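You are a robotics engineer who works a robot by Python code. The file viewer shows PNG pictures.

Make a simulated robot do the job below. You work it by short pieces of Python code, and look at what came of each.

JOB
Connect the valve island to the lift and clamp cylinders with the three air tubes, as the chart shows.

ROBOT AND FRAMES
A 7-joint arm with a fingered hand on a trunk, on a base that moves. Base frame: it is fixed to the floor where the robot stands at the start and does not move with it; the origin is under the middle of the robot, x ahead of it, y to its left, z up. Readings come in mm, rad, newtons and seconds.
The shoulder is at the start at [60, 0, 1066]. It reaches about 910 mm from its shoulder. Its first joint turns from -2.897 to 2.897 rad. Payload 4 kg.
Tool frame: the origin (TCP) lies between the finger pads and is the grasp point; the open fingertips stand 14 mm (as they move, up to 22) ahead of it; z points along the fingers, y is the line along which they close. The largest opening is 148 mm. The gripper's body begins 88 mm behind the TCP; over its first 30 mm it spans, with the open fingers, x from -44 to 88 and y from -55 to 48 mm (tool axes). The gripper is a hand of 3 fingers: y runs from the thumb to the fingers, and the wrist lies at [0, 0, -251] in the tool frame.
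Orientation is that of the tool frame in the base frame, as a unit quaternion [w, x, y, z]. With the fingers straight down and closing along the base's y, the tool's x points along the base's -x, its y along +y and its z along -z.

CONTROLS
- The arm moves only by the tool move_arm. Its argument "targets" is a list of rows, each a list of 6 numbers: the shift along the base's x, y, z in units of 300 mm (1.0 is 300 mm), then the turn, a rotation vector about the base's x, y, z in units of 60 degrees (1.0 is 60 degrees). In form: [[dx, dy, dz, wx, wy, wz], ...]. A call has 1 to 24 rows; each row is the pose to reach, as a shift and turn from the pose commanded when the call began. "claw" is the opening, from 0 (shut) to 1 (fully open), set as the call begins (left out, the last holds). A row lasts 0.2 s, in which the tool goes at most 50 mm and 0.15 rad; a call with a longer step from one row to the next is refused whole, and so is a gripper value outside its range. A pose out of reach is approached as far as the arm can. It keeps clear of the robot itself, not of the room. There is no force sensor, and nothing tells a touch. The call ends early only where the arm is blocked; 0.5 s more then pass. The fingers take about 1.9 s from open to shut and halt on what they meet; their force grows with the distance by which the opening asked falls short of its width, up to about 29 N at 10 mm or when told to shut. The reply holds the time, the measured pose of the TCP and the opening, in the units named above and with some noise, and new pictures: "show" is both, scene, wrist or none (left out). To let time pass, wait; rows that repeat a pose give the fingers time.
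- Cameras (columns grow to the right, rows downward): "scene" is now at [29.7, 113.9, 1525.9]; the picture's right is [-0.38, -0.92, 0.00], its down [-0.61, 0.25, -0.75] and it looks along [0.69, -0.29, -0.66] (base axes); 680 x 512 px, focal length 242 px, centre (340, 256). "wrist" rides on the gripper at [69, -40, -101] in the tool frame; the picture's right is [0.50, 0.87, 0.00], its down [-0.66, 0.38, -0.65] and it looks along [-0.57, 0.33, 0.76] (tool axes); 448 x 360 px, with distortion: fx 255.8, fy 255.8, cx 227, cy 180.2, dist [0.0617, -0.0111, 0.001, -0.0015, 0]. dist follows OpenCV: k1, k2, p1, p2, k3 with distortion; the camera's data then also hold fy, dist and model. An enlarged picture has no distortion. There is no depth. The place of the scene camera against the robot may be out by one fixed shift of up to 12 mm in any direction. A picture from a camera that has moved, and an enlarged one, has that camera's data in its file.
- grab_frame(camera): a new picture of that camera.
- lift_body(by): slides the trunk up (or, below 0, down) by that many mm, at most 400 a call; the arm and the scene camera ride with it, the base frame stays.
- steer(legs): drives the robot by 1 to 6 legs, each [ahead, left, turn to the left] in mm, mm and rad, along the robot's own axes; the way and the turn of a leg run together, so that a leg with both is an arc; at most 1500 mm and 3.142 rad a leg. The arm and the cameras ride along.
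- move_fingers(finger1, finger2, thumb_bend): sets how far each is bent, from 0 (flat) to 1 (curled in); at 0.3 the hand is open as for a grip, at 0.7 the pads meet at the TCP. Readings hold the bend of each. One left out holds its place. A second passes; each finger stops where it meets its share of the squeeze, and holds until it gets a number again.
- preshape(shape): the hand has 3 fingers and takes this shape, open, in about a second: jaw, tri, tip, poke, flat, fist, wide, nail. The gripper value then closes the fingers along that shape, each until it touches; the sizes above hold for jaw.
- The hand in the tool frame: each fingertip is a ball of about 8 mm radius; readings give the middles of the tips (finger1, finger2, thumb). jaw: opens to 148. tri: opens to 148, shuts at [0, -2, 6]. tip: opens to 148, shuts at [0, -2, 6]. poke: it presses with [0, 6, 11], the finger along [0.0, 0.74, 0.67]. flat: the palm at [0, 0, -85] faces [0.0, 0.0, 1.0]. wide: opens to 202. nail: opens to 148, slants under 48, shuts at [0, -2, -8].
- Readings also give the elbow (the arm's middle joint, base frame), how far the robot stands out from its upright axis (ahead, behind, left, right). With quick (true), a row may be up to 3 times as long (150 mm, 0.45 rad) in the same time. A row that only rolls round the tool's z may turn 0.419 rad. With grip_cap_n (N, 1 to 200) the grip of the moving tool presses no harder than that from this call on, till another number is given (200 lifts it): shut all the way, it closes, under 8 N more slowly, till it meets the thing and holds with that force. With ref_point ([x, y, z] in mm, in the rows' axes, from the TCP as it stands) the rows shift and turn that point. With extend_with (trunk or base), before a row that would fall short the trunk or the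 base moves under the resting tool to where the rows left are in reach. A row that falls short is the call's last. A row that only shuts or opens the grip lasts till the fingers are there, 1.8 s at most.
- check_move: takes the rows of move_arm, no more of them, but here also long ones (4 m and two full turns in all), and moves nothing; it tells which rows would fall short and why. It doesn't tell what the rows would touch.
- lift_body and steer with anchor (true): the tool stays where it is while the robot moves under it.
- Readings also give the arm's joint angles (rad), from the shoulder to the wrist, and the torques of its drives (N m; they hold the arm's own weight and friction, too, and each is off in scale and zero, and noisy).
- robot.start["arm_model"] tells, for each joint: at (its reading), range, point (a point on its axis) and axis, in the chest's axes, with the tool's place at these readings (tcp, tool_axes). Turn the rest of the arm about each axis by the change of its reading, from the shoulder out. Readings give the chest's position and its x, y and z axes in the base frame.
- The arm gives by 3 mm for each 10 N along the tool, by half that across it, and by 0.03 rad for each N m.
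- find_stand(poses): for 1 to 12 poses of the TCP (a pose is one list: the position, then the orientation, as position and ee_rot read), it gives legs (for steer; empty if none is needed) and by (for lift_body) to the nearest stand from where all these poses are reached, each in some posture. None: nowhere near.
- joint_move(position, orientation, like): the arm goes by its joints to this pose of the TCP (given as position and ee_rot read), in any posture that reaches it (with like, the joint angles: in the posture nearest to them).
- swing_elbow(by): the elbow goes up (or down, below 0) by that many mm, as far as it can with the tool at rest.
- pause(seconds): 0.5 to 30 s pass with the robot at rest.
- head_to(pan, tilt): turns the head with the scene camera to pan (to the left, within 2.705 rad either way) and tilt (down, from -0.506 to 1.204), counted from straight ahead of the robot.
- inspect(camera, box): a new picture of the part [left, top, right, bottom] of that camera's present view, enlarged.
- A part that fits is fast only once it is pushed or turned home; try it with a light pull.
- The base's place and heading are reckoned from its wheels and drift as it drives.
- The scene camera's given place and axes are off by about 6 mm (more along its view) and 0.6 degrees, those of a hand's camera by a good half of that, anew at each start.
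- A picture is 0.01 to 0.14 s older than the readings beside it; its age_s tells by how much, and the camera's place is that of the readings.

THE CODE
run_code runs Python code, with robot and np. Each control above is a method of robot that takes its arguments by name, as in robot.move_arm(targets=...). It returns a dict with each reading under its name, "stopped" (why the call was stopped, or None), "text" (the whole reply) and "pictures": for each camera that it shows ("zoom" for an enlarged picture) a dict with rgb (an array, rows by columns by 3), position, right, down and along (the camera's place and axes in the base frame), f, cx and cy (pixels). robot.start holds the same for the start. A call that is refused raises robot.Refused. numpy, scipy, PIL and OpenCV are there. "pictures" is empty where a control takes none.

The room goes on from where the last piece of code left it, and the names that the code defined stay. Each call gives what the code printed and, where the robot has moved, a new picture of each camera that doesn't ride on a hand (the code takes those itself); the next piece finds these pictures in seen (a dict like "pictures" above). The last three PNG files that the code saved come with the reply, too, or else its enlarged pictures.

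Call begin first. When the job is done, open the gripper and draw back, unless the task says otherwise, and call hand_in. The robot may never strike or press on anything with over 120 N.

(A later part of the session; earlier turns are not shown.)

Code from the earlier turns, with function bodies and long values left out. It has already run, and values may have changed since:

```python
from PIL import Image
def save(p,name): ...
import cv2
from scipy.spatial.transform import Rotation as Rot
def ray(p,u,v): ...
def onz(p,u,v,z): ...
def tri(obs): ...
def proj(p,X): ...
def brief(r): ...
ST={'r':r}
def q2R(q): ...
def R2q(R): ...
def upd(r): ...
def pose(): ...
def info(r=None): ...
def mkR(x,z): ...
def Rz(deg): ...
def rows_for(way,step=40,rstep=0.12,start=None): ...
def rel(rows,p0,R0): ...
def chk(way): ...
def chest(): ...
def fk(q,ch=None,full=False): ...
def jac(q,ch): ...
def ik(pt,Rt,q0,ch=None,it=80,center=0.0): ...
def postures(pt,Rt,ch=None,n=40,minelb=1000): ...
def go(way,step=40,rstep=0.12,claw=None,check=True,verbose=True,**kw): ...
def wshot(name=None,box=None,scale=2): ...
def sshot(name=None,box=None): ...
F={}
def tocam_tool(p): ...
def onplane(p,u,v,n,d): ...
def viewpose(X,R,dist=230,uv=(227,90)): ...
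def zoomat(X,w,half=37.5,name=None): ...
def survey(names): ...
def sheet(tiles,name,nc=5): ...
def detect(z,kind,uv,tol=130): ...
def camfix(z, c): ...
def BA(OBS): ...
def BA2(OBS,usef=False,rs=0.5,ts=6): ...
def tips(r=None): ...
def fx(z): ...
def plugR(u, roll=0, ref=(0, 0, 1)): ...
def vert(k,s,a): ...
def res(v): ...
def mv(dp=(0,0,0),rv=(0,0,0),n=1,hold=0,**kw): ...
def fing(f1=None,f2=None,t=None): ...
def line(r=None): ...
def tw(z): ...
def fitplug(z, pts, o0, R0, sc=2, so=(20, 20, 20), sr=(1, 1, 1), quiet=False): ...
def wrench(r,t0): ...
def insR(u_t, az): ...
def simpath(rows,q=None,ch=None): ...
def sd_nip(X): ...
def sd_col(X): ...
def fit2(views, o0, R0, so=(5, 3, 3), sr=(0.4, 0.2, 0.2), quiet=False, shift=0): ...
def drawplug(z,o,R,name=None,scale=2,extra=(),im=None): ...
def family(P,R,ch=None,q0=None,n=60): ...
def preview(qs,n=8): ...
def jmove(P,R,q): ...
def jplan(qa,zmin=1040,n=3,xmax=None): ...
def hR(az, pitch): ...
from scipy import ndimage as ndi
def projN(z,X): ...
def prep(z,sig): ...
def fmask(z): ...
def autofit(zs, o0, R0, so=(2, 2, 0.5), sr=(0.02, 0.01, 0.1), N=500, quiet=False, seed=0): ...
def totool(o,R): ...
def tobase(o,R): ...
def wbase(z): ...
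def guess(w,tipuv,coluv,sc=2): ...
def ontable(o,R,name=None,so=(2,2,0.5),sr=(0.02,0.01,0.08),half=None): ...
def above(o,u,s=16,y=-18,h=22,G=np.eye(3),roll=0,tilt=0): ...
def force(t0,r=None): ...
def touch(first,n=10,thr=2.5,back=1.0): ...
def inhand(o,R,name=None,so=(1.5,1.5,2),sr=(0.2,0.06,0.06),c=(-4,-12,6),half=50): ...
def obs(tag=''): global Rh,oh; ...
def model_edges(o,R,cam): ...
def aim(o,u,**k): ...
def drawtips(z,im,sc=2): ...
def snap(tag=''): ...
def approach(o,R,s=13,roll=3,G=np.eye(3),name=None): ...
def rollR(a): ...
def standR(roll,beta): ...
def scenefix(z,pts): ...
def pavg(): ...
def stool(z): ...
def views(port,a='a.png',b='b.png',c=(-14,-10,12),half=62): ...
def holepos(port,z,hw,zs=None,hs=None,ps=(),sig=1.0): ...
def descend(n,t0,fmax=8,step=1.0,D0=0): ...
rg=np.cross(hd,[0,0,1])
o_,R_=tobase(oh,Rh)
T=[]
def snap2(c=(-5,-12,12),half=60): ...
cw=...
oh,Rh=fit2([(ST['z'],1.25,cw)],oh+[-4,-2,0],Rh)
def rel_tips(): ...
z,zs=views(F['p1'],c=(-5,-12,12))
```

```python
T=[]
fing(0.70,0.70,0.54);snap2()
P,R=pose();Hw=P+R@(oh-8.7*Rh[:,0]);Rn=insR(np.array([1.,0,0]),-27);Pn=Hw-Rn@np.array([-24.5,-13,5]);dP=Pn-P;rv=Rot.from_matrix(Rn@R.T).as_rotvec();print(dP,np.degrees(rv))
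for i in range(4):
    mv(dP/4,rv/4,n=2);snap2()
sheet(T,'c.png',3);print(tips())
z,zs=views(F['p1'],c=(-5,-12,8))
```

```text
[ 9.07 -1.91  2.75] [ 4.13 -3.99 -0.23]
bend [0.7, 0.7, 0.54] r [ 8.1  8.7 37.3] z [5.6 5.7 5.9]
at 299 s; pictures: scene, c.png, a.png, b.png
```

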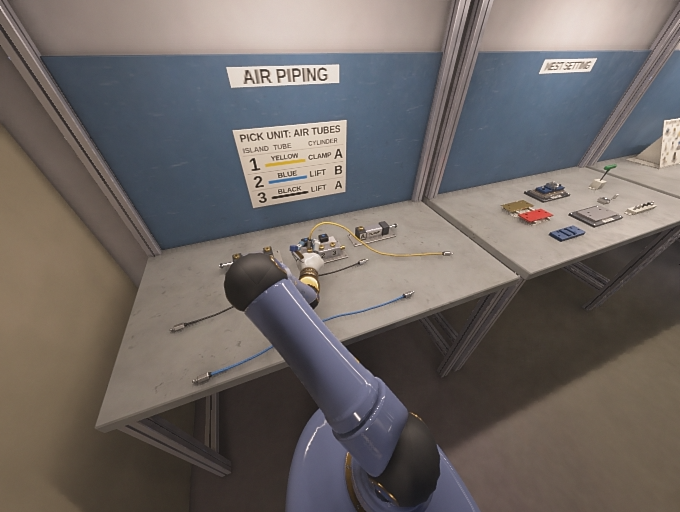

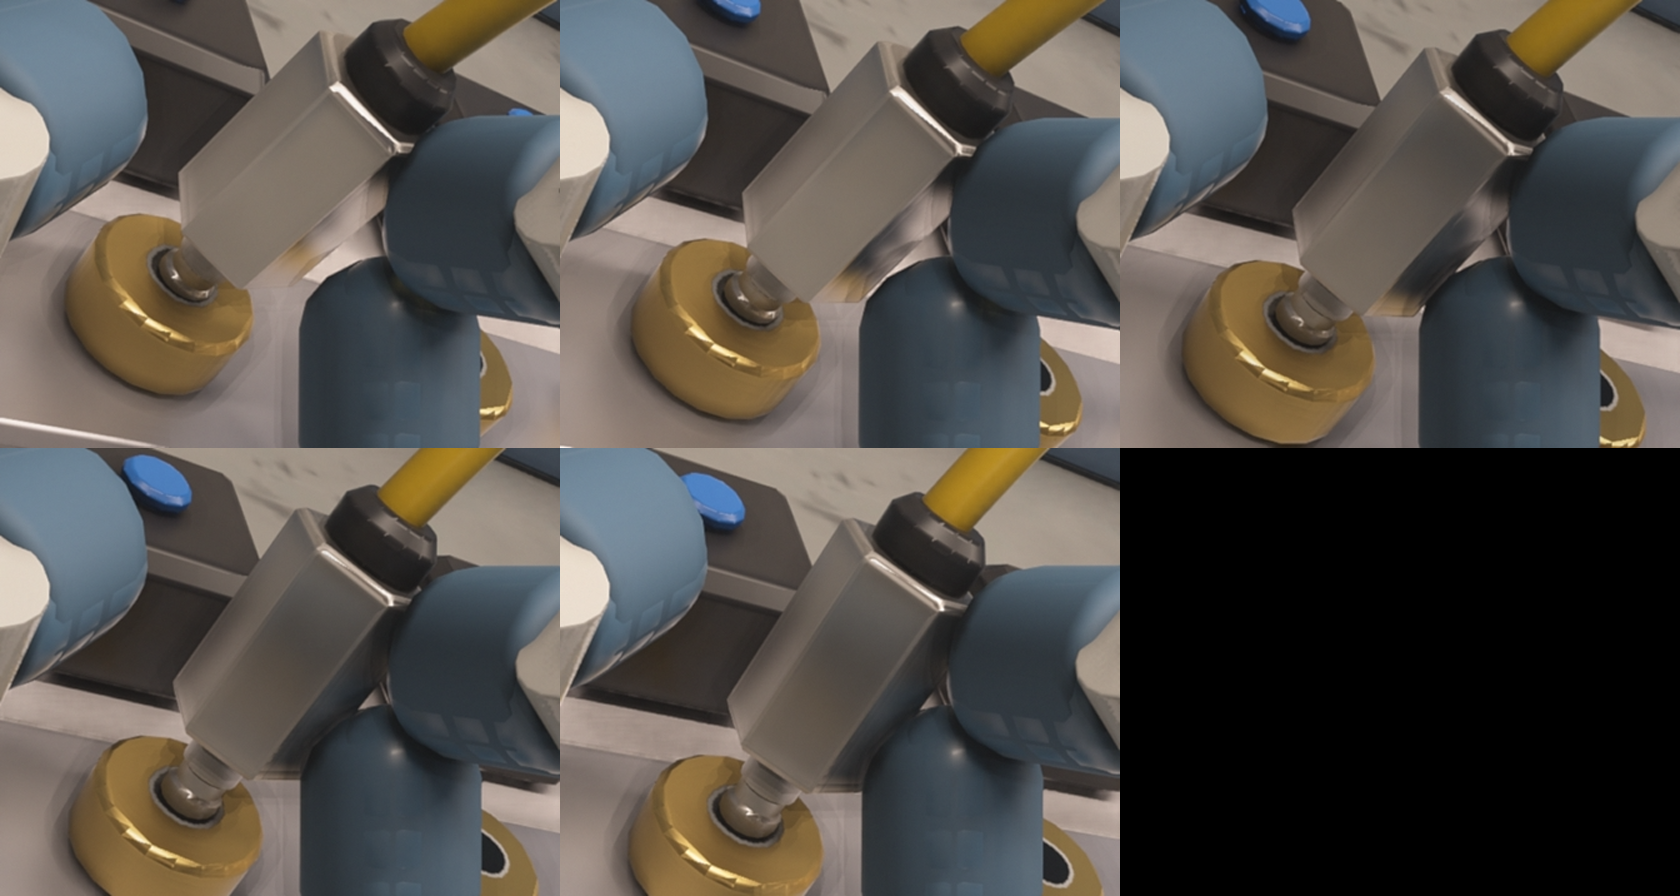

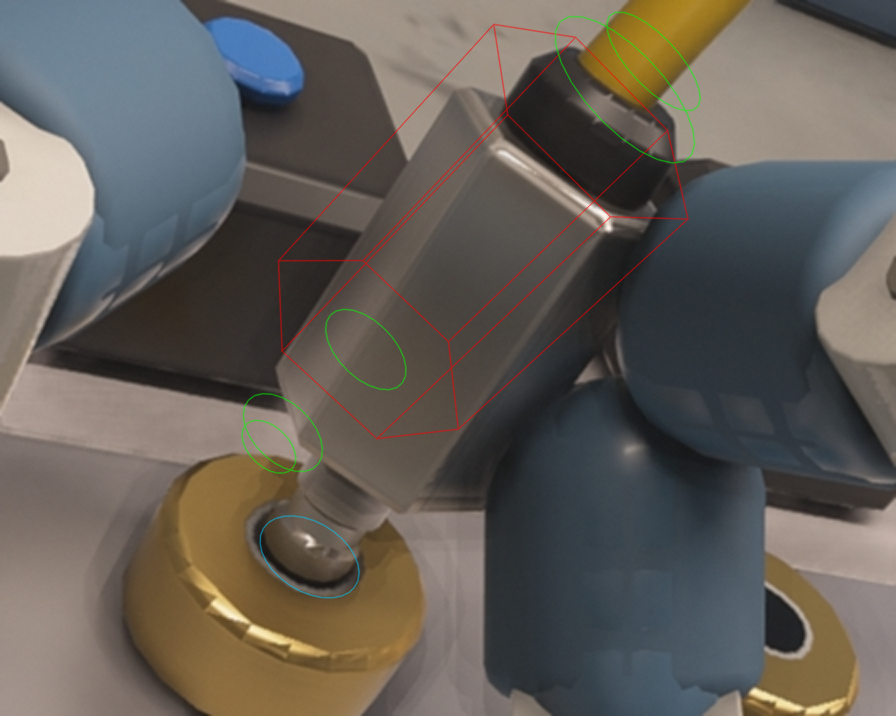

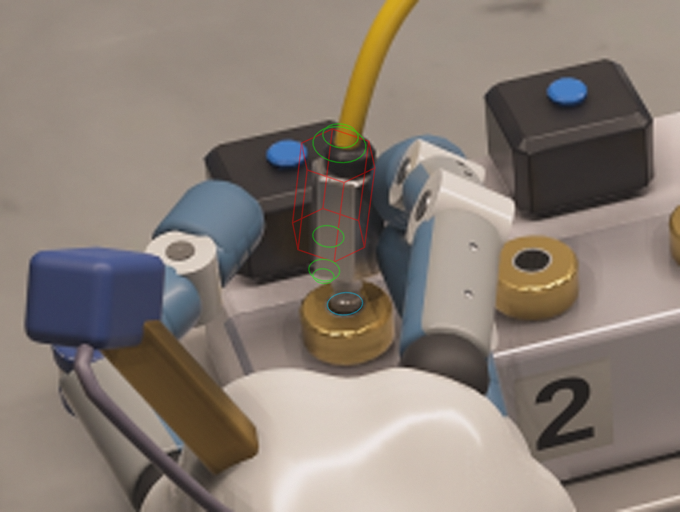

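```python
cw=[('v',1,1,(495,140)),('v',2,1,(608,226)),('v',0,1,(463,90)),('v',0,0,(278,372)),('v',1,0,(303,442)),('v',2,0,(400,512)),('e',2,0,(480,511)),('c',(507,100)),('c',(676,145)),('n',(267,545)),('n',(353,565))]
oh,Rh=fit2([(z,2,cw)],np.array([-14,-12,8.]),plugR([1,0,0.1],-0.4,ref=(0,0,-1)),sr=(0.4,0.3,0.3))
rel_tips();drawplug(z,oh,Rh,'a.png');
```

```text
o [-15.02 -12.4    8.68] u [0.981, 0.073, 0.181] n [ 0.2  -0.31 -0.93] tip [-27.77 -13.36   6.33] sd [0.6  0.25 0.79] [1.26 1.26 0.37] shift [0. 0. 0.] 
 res [-0.1  1.  -0.2  0.1  0.5 -0.9  1.1 -0.4 -0.5 -0.7  1.3  0.2 -0.  -0.1  0.5 -1.6 -1. ]
base [ 874.5  -131.43  953.99] [ 0.13 -0.15  0.98]
[ 22.42 -16.07   2.19] 16.2
[  8.95 -18.01  -1.2 ] 18.0
[12.99 22.91 13.34] 26.5
at 299 s; pictures: a.png
```

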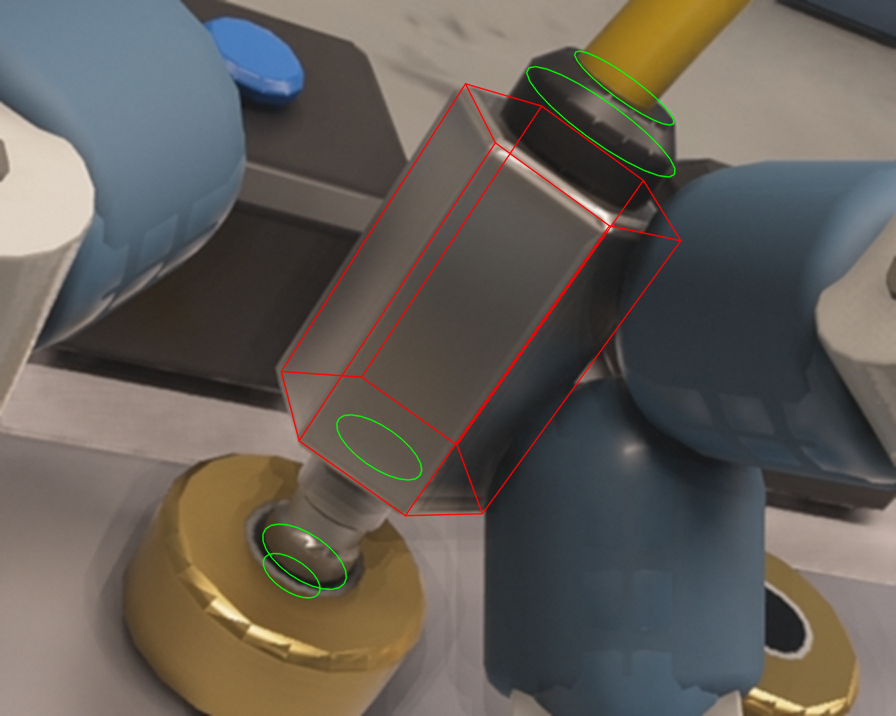

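```python
T=[]
mv([0,0,-1.5],grip_cap_n=14);snap2((-8,-12,8))
for b in (0.57,0.60,0.63,0.74):
    fing(t=b);print(b,tips(),ST['r']['opening']);snap2((-8,-12,8))
upd(robot.pause(seconds=1));print(tips(),ST['r']['opening']);snap2((-8,-12,8))
sheet(T,'c.png',3)
z,zs=views(F['p1'],c=(-5,-12,8))
```

```text
0.57 bend [0.7, 0.7, 0.56] r [ 8.1  8.7 33.5] z [5.6 5.7 6.1] 23.8
0.6 bend [0.7, 0.7, 0.6] r [ 8.1  8.7 26.9] z [5.6 5.7 6.3] 17.3
0.63 bend [0.69, 0.7, 0.63] r [ 9.   8.7 22.3] z [6.2 5.7 6.4] 12.3
0.74 bend [0.69, 0.7, 0.66] r [ 7.9  7.3 21.5] z [6.3 4.9 8.8] 13.2
bend [0.69, 0.7, 0.7] r [ 8.9  8.6 11.3] z [5.6 6.1 8.5] 2.9
at 306 s; pictures: scene, c.png, a.png, b.png
```

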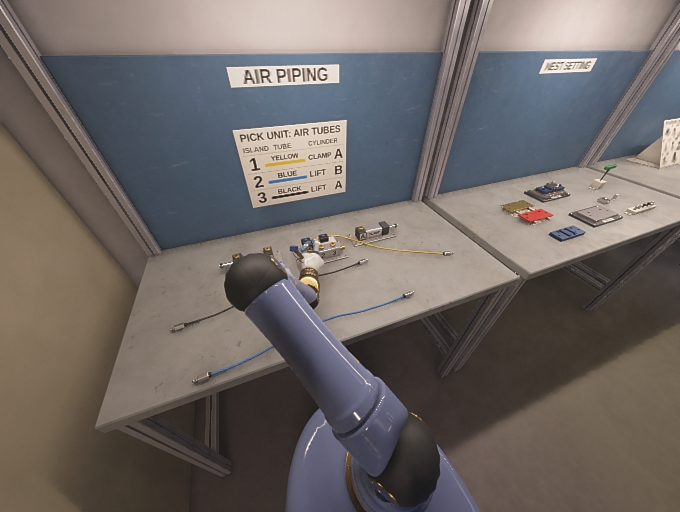

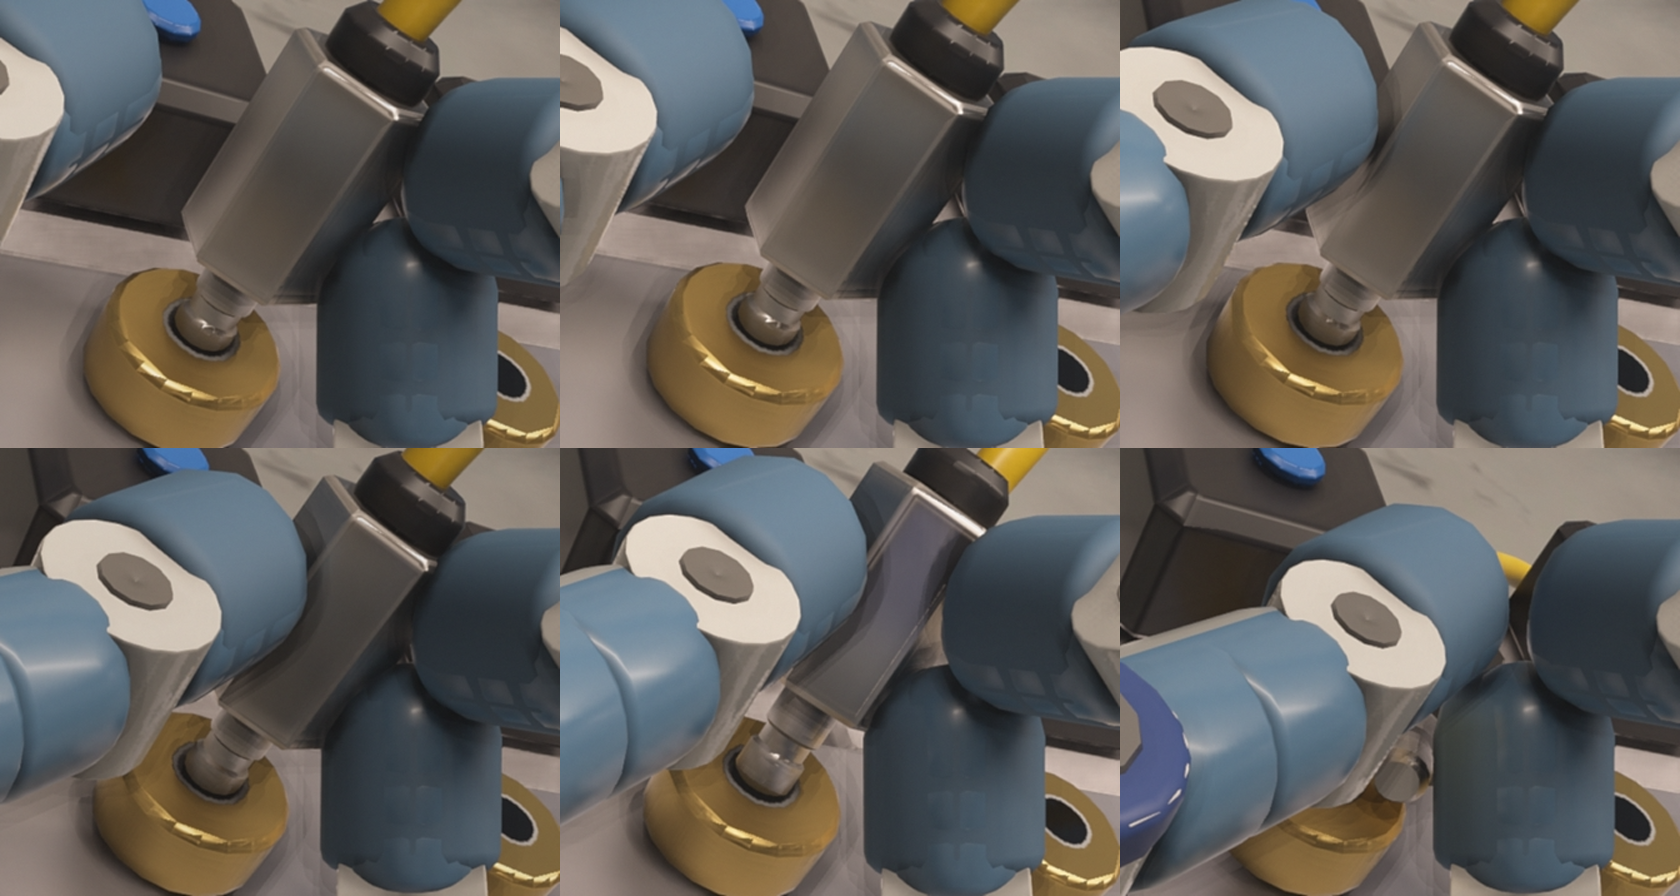

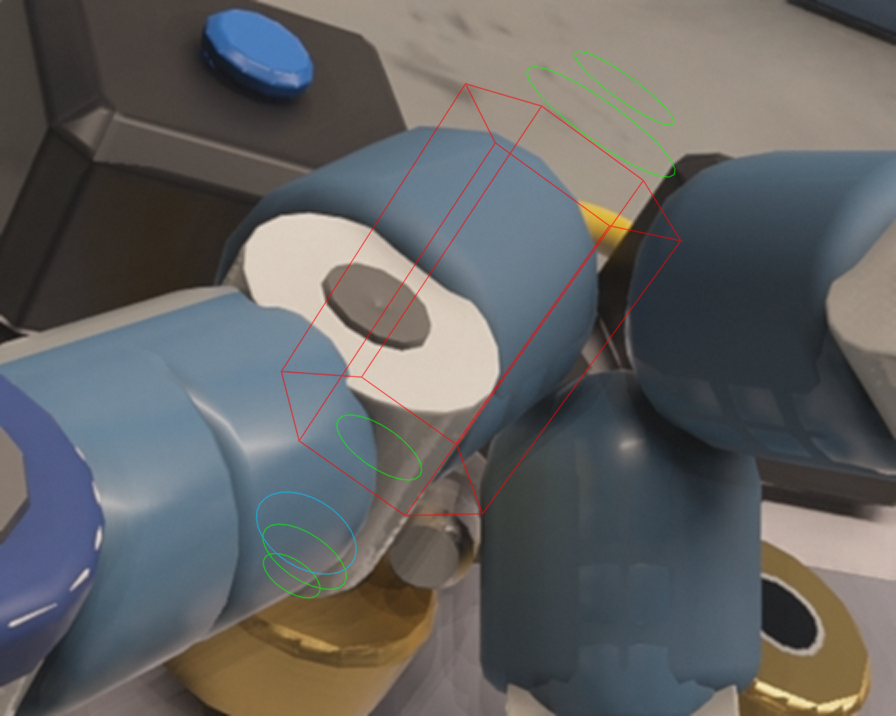

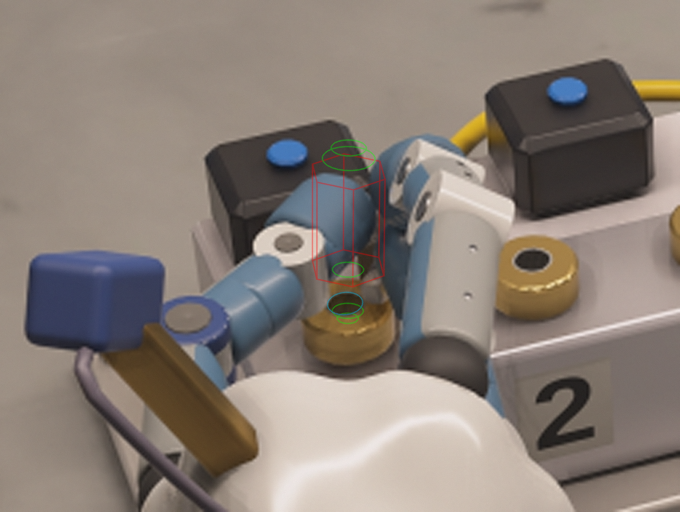

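```python
sshot('a.png',[285,215,465,350]);wshot('b.png');wshot('c.png',[170,130,270,210]);line()
```

```text
[860.3, -139.3, 967.3] fk [ 859.6 -139.4  966.6] tq [0.16, -16.59, -4.35, -3.36, 0.22, -1.0, 0.0] bend [0.69, 0.7, 0.7] r [ 8.9  8.6 11.3] z [5.6 6.1 8.5]
at 306 s; pictures: a.png, b.png, c.png
```

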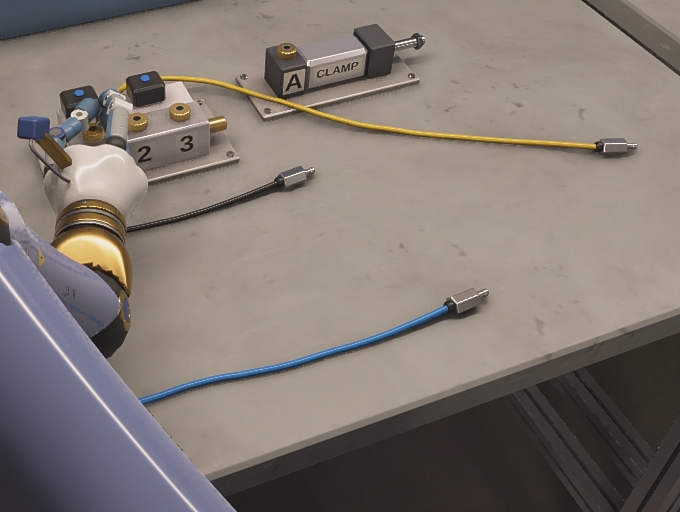

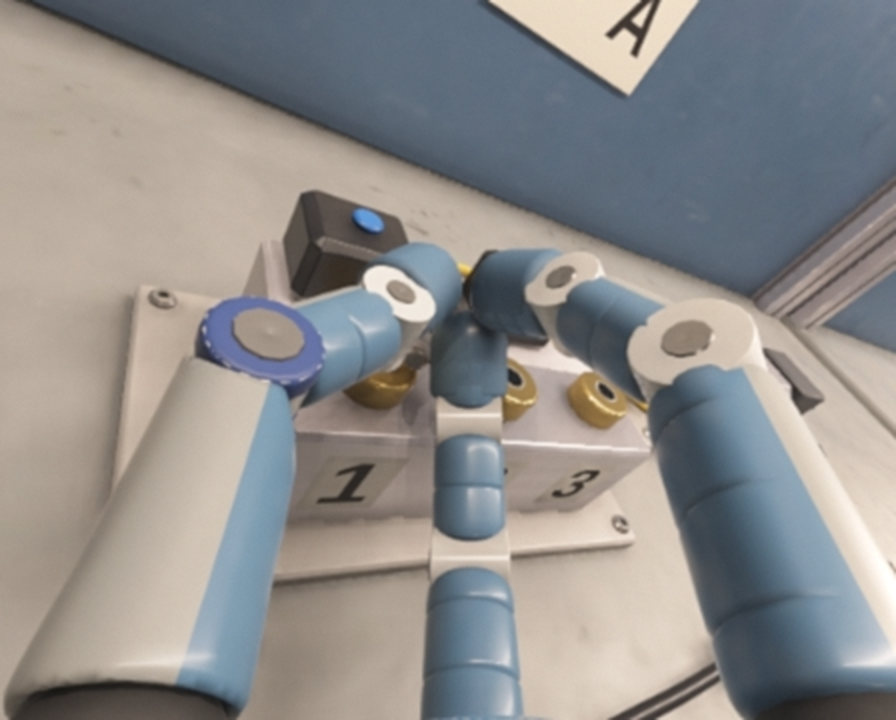

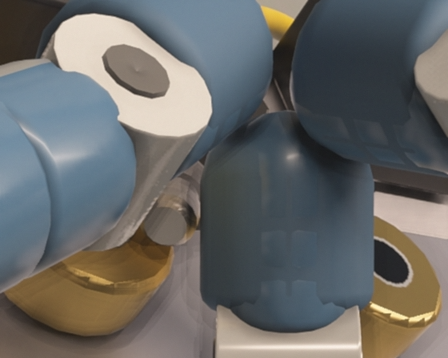

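```python
T=[]
snap2((-12,-5,10))
mv([0,0,6],n=3);print(tips());snap2((-12,-5,10))
mv([0,0,10],n=4);print(tips());snap2((-12,-5,10))
sheet(T,'c.png',3);sshot('a.png',[290,222,350,267]);
```

```text
bend [0.69, 0.7, 0.7] r [ 8.9  8.6 11.3] z [5.6 6.1 8.5]
bend [0.69, 0.7, 0.7] r [ 8.9  8.6 11.3] z [5.6 6.1 8.5]
at 308 s; pictures: scene, c.png, a.png
```

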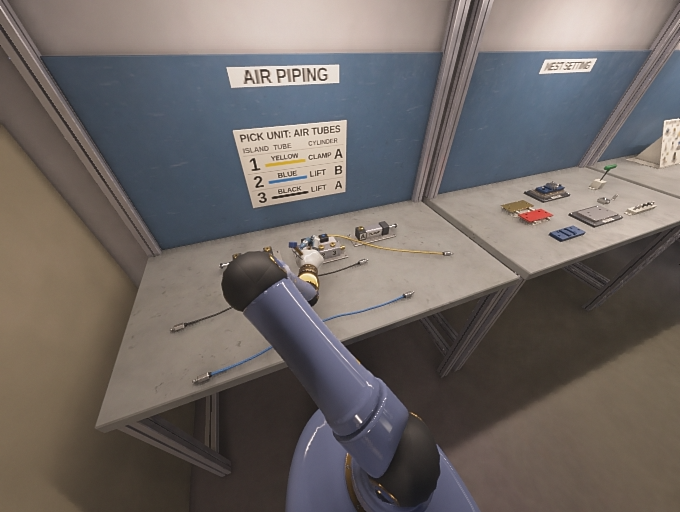

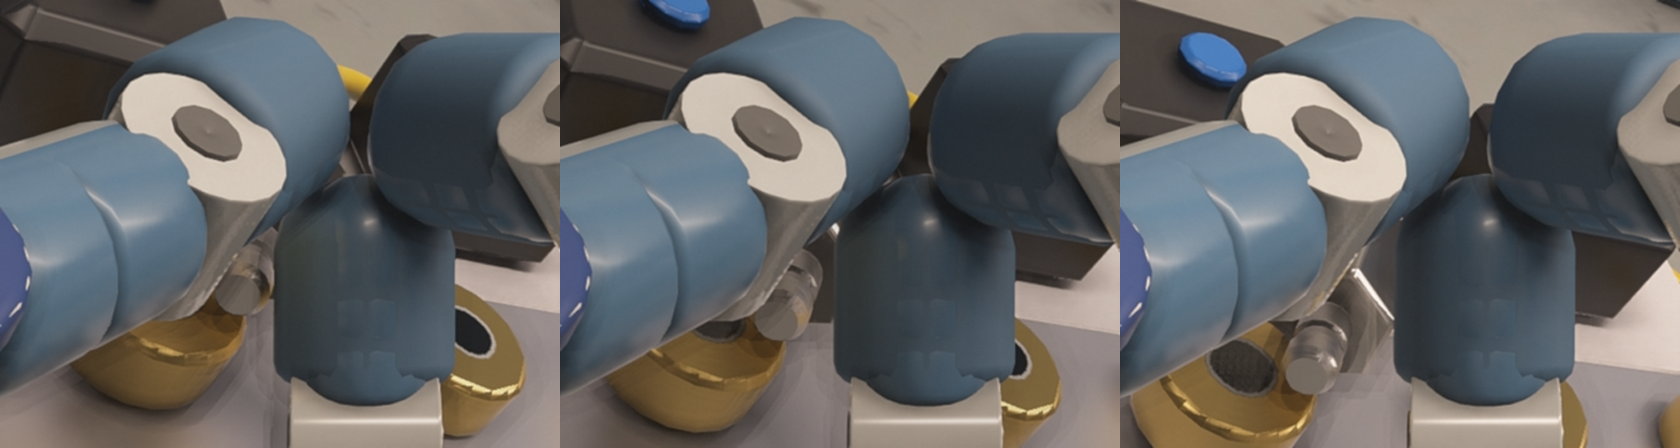

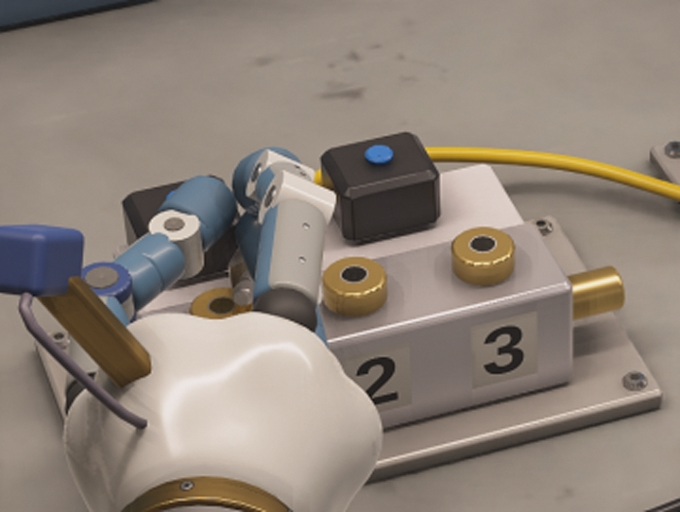

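```python
P,R=pose();go([(P+[-20,10,40],R)],verbose=False);fing(0.5,0.5,0.45)
P,R=viewpose([895,-160,945],hR(-20,40),190,(227,120));go([(P,R)]);upd(robot.pause(seconds=0.5))
w=wbase(wshot('a.png'));zz=wbase(zoomat([895,-155,945],w,60));Image.fromarray(cv2.resize(zz['rgb'],None,fx=2,fy=2,interpolation=cv2.INTER_CUBIC)).save('b.png')
```

```text
t 311.4 pos [852.8, -138.6, 995.6] x [0.603, -0.214, 0.768] z [0.72, -0.268, -0.64] open 71.4 stop None
  J [-0.316, 0.508, -0.44, 1.827, 0.178, -0.009, 1.66] elbow [416.0, 11.8, 1340.9] base [166.2, -9.6, -0.101] chestz 1060.4
at 312 s; pictures: scene, a.png, b.png
```

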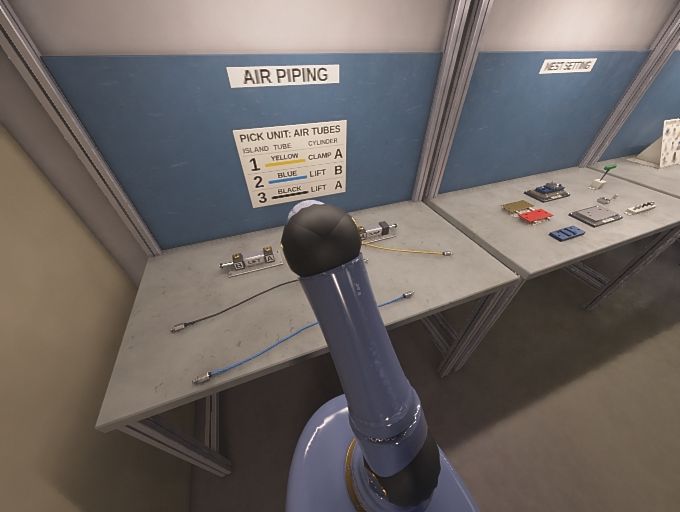

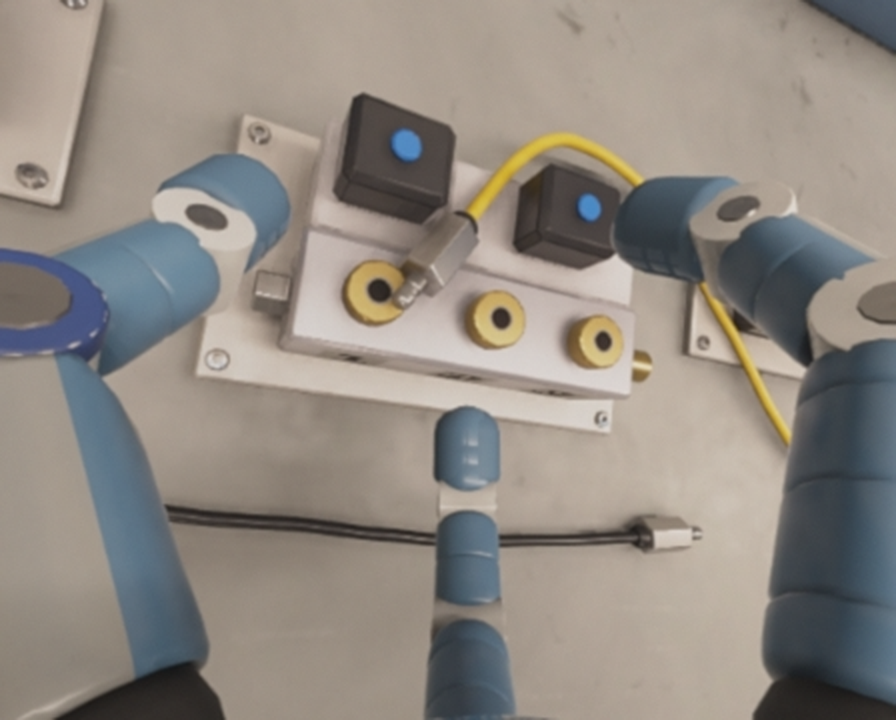

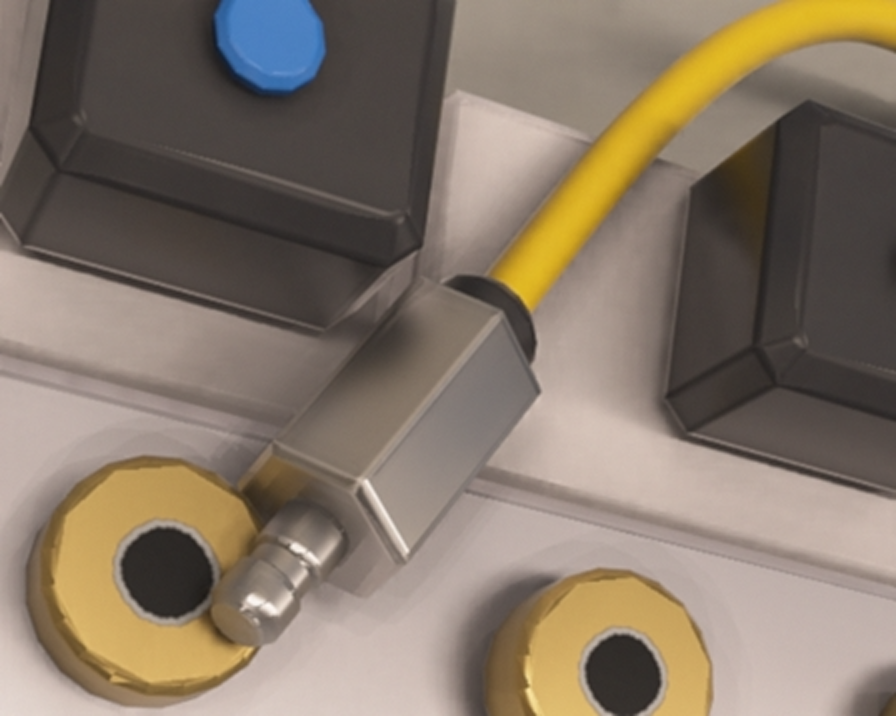

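```python
wA=w
P,R=viewpose([935,-215,945],hR(-35,45),200,(227,130));go([(P,R)]);upd(robot.pause(seconds=0.5))
wB=wbase(wshot('a.png'))
def cmask(p,col):
    im=cv2.GaussianBlur(p['rgb'].astype(np.float32),(0,0),0.6);r,g,b=im[...,0],im[...,1],im[...,2]
    if col=='y': return (b<0.45*r)&(g>0.68*r)&(r>90)
    if col=='b': return (b-r>65)&(b>1.2*g)
def along_ray(pa,uv,pb,col,zr=(884,1150)):
    o_,d=ray(pa,*uv);m=cmask(pb,col);dt=ndi.distance_transform_edt(m)-ndi.distance_transform_edt(~m);out=[]
    ts=np.arange(100,1000,0.25);X=o_+ts[:,None]*d;ok=(X[:,2]>zr[0])&(X[:,2]<zr[1]);X=X[ok]
    U=np.array([proj(pb,x) for x in X]);v=ndi.map_coordinates(ndi.gaussian_filter(dt,0.7),[U[:,1],U[:,0]],order=1,cval=-99)
    pk=[i for i in range(1,len(v)-1) if v[i]>0.5 and v[i]>=v[max(0,i-12):i+12].max()]
    return X[pk]
for uv in [(490,193),(520,158),(545,142),(565,138),(590,148),(620,168),(715,305),(745,360),(780,428)]:
    print(uv,along_ray(wA,(uv[0]/2-.25,uv[1]/2-.25),wB,'y').round(1).tolist())
```

```text
t 312.9 pos [910.0, -182.2, 1007.8] x [0.581, -0.413, 0.701] z [0.576, -0.4, -0.713] open 71.4 stop None
  J [-0.393, 0.784, -0.693, 1.354, 0.237, 0.428, 1.943] elbow [476.7, 39.2, 1280.3] base [166.2, -9.7, -0.101] chestz 1060.1
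(490, 193) [[906.4, -163.3, 956.1], [910.0, -167.2, 948.2], [911.7, -168.9, 944.7], [913.3, -170.7, 941.2], [915.1, -172.6, 937.2], [918.0, -175.7, 931.0]]
(520, 158) [[912.2, -166.1, 971.4], [926.6, -180.8, 945.6], [930.7, -185.1, 938.2]]
(545, 142) [[946.8, -204.2, 926.1]]
(565, 138) [[954.4, -218.5, 920.1]]
(590, 148) [[957.3, -238.0, 912.3]]
(620, 168) [[955.9, -263.3, 903.5]]
(715, 305) [[893.1, -340.1, 892.0]]
(745, 360) [[862.0, -361.2, 892.9]]
(780, 428) [[822.1, -392.9, 888.9]]
at 313 s; pictures: scene, a.png
```

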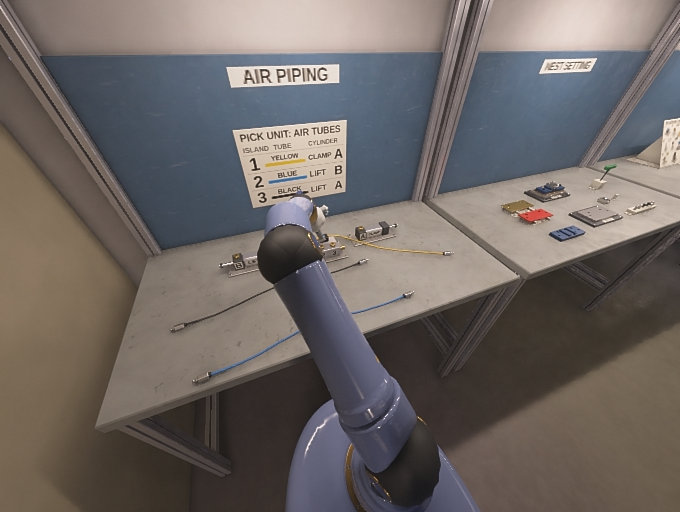

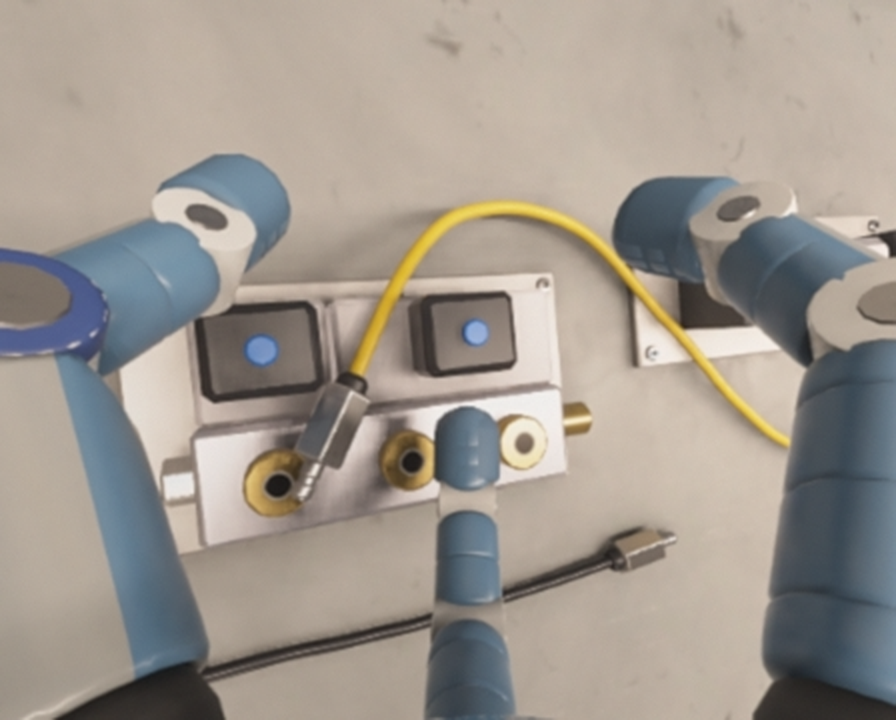

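```python
u0=np.array([0.72,-0.65,-0.2]);R0=plugR(u0,np.pi/6)
print(R0)
cw=[('v',1,0,(360,483)),('v',1,1,(502,314)),('v',0,0,(272,445)),('v',0,1,(424,279)),('v',2,0,(404,562)),('v',2,1,(540,391)),('ax',-13,(236,619))]
zB=wbase(zoomat([885,-150,947],wB,45));Image.fromarray(cv2.resize(zB['rgb'],None,fx=2,fy=2,interpolation=cv2.INTER_CUBIC)).save('b.png')
op,Rq=fit2([(zz,2,cw)],np.array([880,-147,947.]),R0,so=(8,8,8),sr=(0.5,0.4,0.4))
drawplug(zz,op,Rq,'a.png');drawplug(zB,op,Rq,'b.png');
```

```text
[[ 0.73  0.66 -0.21]
 [-0.66  0.58 -0.49]
 [-0.2   0.49  0.85]]
o [ 877.57 -142.49  944.36] u [0.758, -0.628, -0.173] n [-0.16 -0.44  0.88] tip [ 867.71 -134.32  946.61] sd [0.92 1.13 3.06] [2.28 1.59 1.16] shift [0. 0. 0.] 
 res [-0.3  0.   0.3 -0.1  0.6 -0.3 -0.3  0.  -0.3 -0.2  0.1  0.1  0.   0.4]
at 313 s; pictures: a.png, b.png
```

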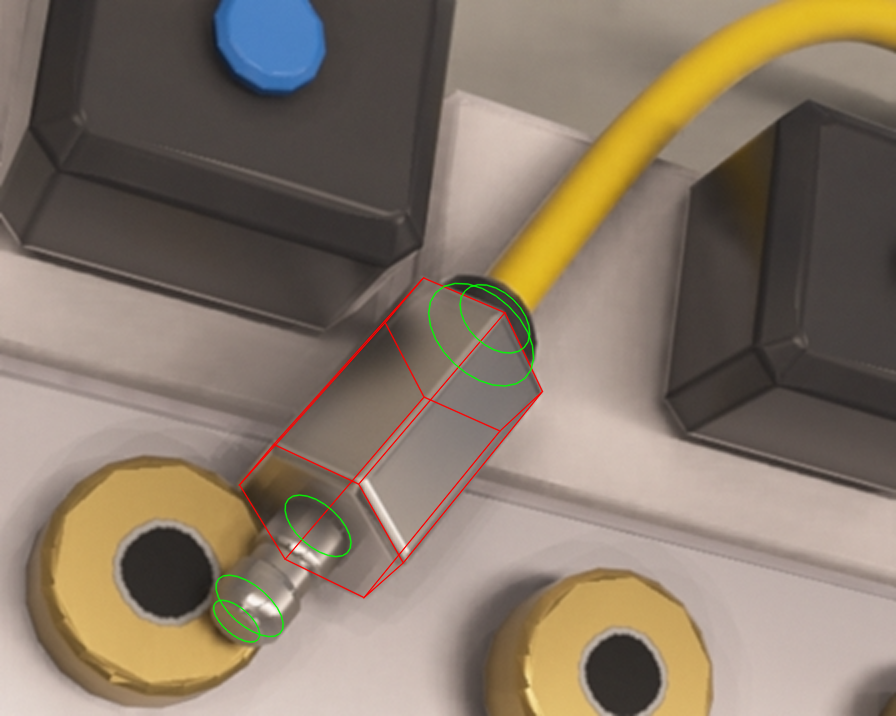

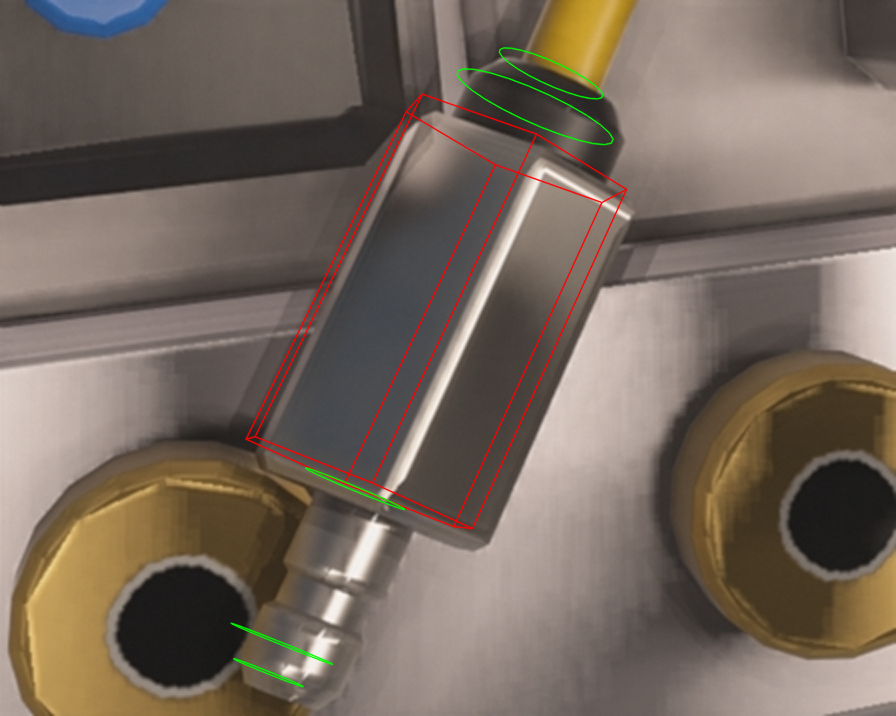

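```python
def penR(az,e):
    a,p=np.radians([az,e]);z=np.array([np.cos(a)*np.cos(p),np.sin(a)*np.cos(p),-np.sin(p)]);y=-np.array([np.cos(a)*np.sin(p),np.sin(a)*np.sin(p),np.cos(p)]);return np.column_stack([np.cross(y,z),y,z])
op=op+[0,-1,1]
Rr=penR(-40,62);Pm=op+Rq[:,0]*8+[0,0,2.5];Pr=Pm-Rr@np.array([0,8,6]);print(Pr)
family(Pr,Rr)
P,R=pose();go([(P+[-70,30,70],R)])
```

```text
[ 886.89 -151.24  955.53]
[-0.58  1.22 -1.4   1.19 -1.97 -1.06  0.03] elb [ 523.  101. 1171.] wr [ 797.  -75. 1177.]
[-0.51  1.03 -1.05  1.19 -2.36 -0.88  0.17] elb [ 510.   73. 1219.] wr [ 797.  -75. 1177.]
[-0.36  0.88 -0.68  1.19 -2.8  -0.78  0.39] elb [ 499.   33. 1252.] wr [ 797.  -76. 1177.]
[-0.05  0.79 -0.1   1.19  2.86 -0.77  0.76] elb [ 489.  -31. 1272.] wr [ 797.  -76. 1177.]
[ 0.19  0.81  0.33  1.19  2.46 -0.85  0.97] elb [ 484.  -79. 1268.] wr [ 797.  -76. 1177.]
[ 0.49  0.99  0.97  1.19  1.89 -1.11  1.18] elb [ 485. -152. 1228.] wr [ 797.  -76. 1177.]
[ 0.6   1.38  1.64  1.19  1.27 -1.53  1.19] elb [ 500. -200. 1127.] wr [ 797.  -76. 1177.]
[ 0.32  1.87  2.57  1.19  0.3  -1.95  0.77] elb [ 535. -131.  991.] wr [ 797.  -76. 1177.]
[-0.11  0.79 -0.2   1.19 -0.18  0.76 -2.44] elb [ 490.  -20. 1270.] wr [ 797.  -76. 1177.]
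[ 0.11  0.79  0.18  1.19 -0.55  0.82 -2.24] elb [ 485.  -63. 1271.] wr [ 797.  -76. 1177.]
[ 0.32  0.86  0.59  1.19 -0.92  0.94 -2.06] elb [ 483. -109. 1257.] wr [ 797.  -76. 1177.]
[ 0.47  0.97  0.92  1.19 -1.21  1.08 -1.97] elb [ 484. -147. 1233.] wr [ 797.  -76. 1177.]
[ 0.59  1.2   1.37  1.19 -1.61  1.35 -1.92] elb [ 492. -189. 1175.] wr [ 797.  -76. 1177.]
[ 0.6   1.4   1.67  1.19 -1.9   1.54 -1.96] elb [ 501. -200. 1122.] wr [ 797.  -76. 1177.]
t 314.5 pos [840.1, -154.3, 1078.0] x [0.578, -0.411, 0.705] z [0.578, -0.403, -0.709] open 71.4 stop None
  J [-0.648, 0.529, -0.88, 1.609, 0.126, 0.452, 1.986] elbow [399.1, 61.0, 1339.1] base [166.2, -9.7, -0.103] chestz 1060.1
at 315 s; pictures: scene
```

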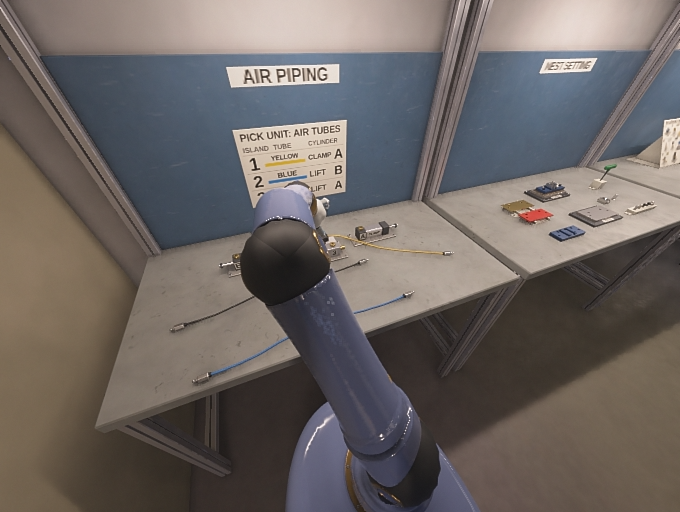

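```python
def roll(a):
    while abs(a)>1e-3:
        b=np.clip(a,-2.4,2.4);a-=b;P,R=pose();n=int(np.ceil(abs(b)/0.3))
        upd(robot.move_arm(targets=[[0,0,0]+list(map(float,R[:,2]*b*i/n/(np.pi/3))) for i in range(1,n+1)]))
roll(-4.5);info()
fing(0.61,0.61,0.47)
go([(Pr+[0,0,70],Rr),(Pr+[0,0,30],Rr)]);upd(robot.pause(seconds=0.5));print(tips())
def look(o,R,name='a.png',half=75,c=None):
    w=wbase(wshot());z=wbase(zoomat(o+R[:,0]*10 if c is None else c,w,half));im=drawplug(z,o,R);P,Rt=pose()
    for t in ST['r']['fingertips']:
        X=P+Rt@np.array(t);c_=(proj(z,X)+0.5)*2-0.5;rr=8*z['f']/((X-z['position'])@z['along'])*2;cv2.circle(im,(int(c_[0]),int(c_[1])),int(rr),(255,255,0),1,cv2.LINE_AA)
    Image.fromarray(im).save(name);return z
z=look(op,Rq)
```

```text
t 318.8 pos [839.4, -153.0, 1080.4] x [-0.682, -0.716, -0.151] z [0.578, -0.401, -0.711] open 71.4 stop None
  J [0.072, 0.391, 0.119, 1.609, -0.803, 0.583, -1.84] elbow [385.3, -37.8, 1357.9] base [166.2, -9.7, -0.101] chestz 1060.1
t 321.3 pos [886.4, -154.1, 984.3] x [-0.647, -0.763, 0.004] z [0.356, -0.306, -0.883] open 51.7 stop None
  J [0.152, 0.77, 0.264, 1.155, -0.593, 0.899, -2.239] elbow [480.6, -68.7, 1274.8] base [166.2, -9.6, -0.103] chestz 1060.1
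bend [0.61, 0.61, 0.47] r [24.2 25.1 50.5] z [5.6 5.3 5.3]
at 322 s; pictures: scene, a.png
```

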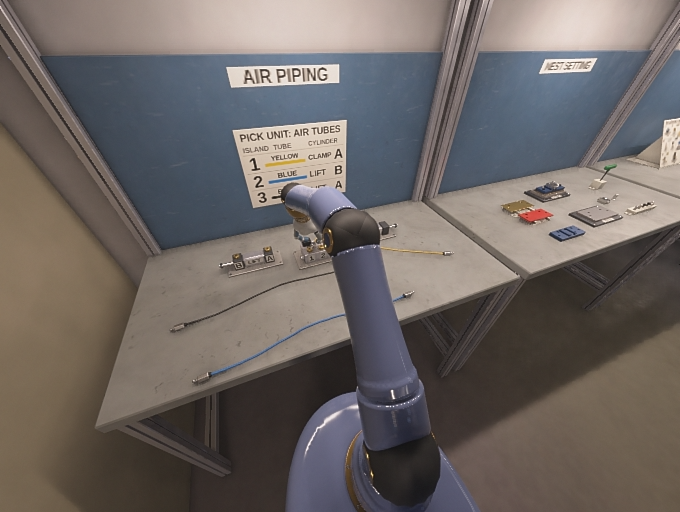

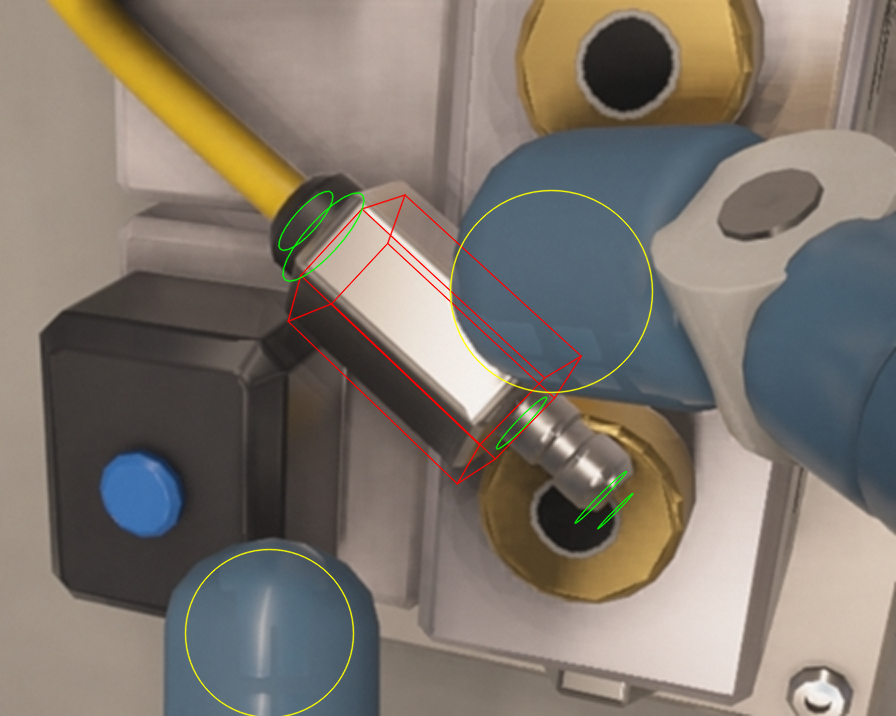

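```python
op2,Rq2=autofit(z,op,Rq,so=(2,1.5,1),sr=(0.1,0.05,0.05))
fing(0.635,0.635,0.47);print(tips())
lf=np.array([0.64,0.77,0]);Pm=op2+Rq2[:,0]*6.5+lf*1.2+[0,0,2.5];Pr=Pm-Rr@np.array([0,8.5,6]);P,R=pose();d=Pr-P;print(d)
mv([d[0],d[1],d[2]+14],n=3);t0=np.mean([mv([0,0,-1])['joint torques'] for i in range(2)],0)
D=descend(6,t0,2.5,step=2)
z=look(op2,Rq2)
```

```text
o [ 877.91 -145.61  945.6 ] u [0.766, -0.628, -0.139] n [-0.18 -0.42  0.89] tip [ 867.95 -137.45  947.41] score 75.0
bend [0.63, 0.63, 0.47] r [21.  22.  50.5] z [5.7 6.2 5.3]
[  0.75   2.32 -28.21]
2 [-2.6  0.5  0.8] [ 886.4 -149.   965.9] bend [0.63, 0.63, 0.47] r [21.  19.7 50.5] z [5.7 5.8 5.3]
4 [-1.8  0.1  0.5] [ 886.6 -149.4  963.7] bend [0.63, 0.63, 0.47] r [21.  22.1 50.5] z [5.7 5.  5.3]
6 [-2.1  0.2 -0.1] [ 886.6 -149.6  961.2] bend [0.63, 0.65, 0.47] r [21.  18.1 50.5] z [5.7 6.5 5.3]
8 [-1.9  0.4  0.5] [ 887.5 -149.3  960.4] bend [0.63, 0.63, 0.47] r [21.  22.8 50.5] z [5.7 4.7 5.3]
10 [-3.5 -0.2 -1.1] [ 888.2 -149.5  957.3] bend [0.63, 0.64, 0.47] r [20.4 19.8 50.5] z [6.2 4.6 5.3]
12 [-2.   0.9  1.1] [ 888.8 -147.8  957.4] bend [0.63, 0.64, 0.47] r [20.4 19.3 50.5] z [6.2 5.5 5.3]
at 329 s; pictures: scene, a.png
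```

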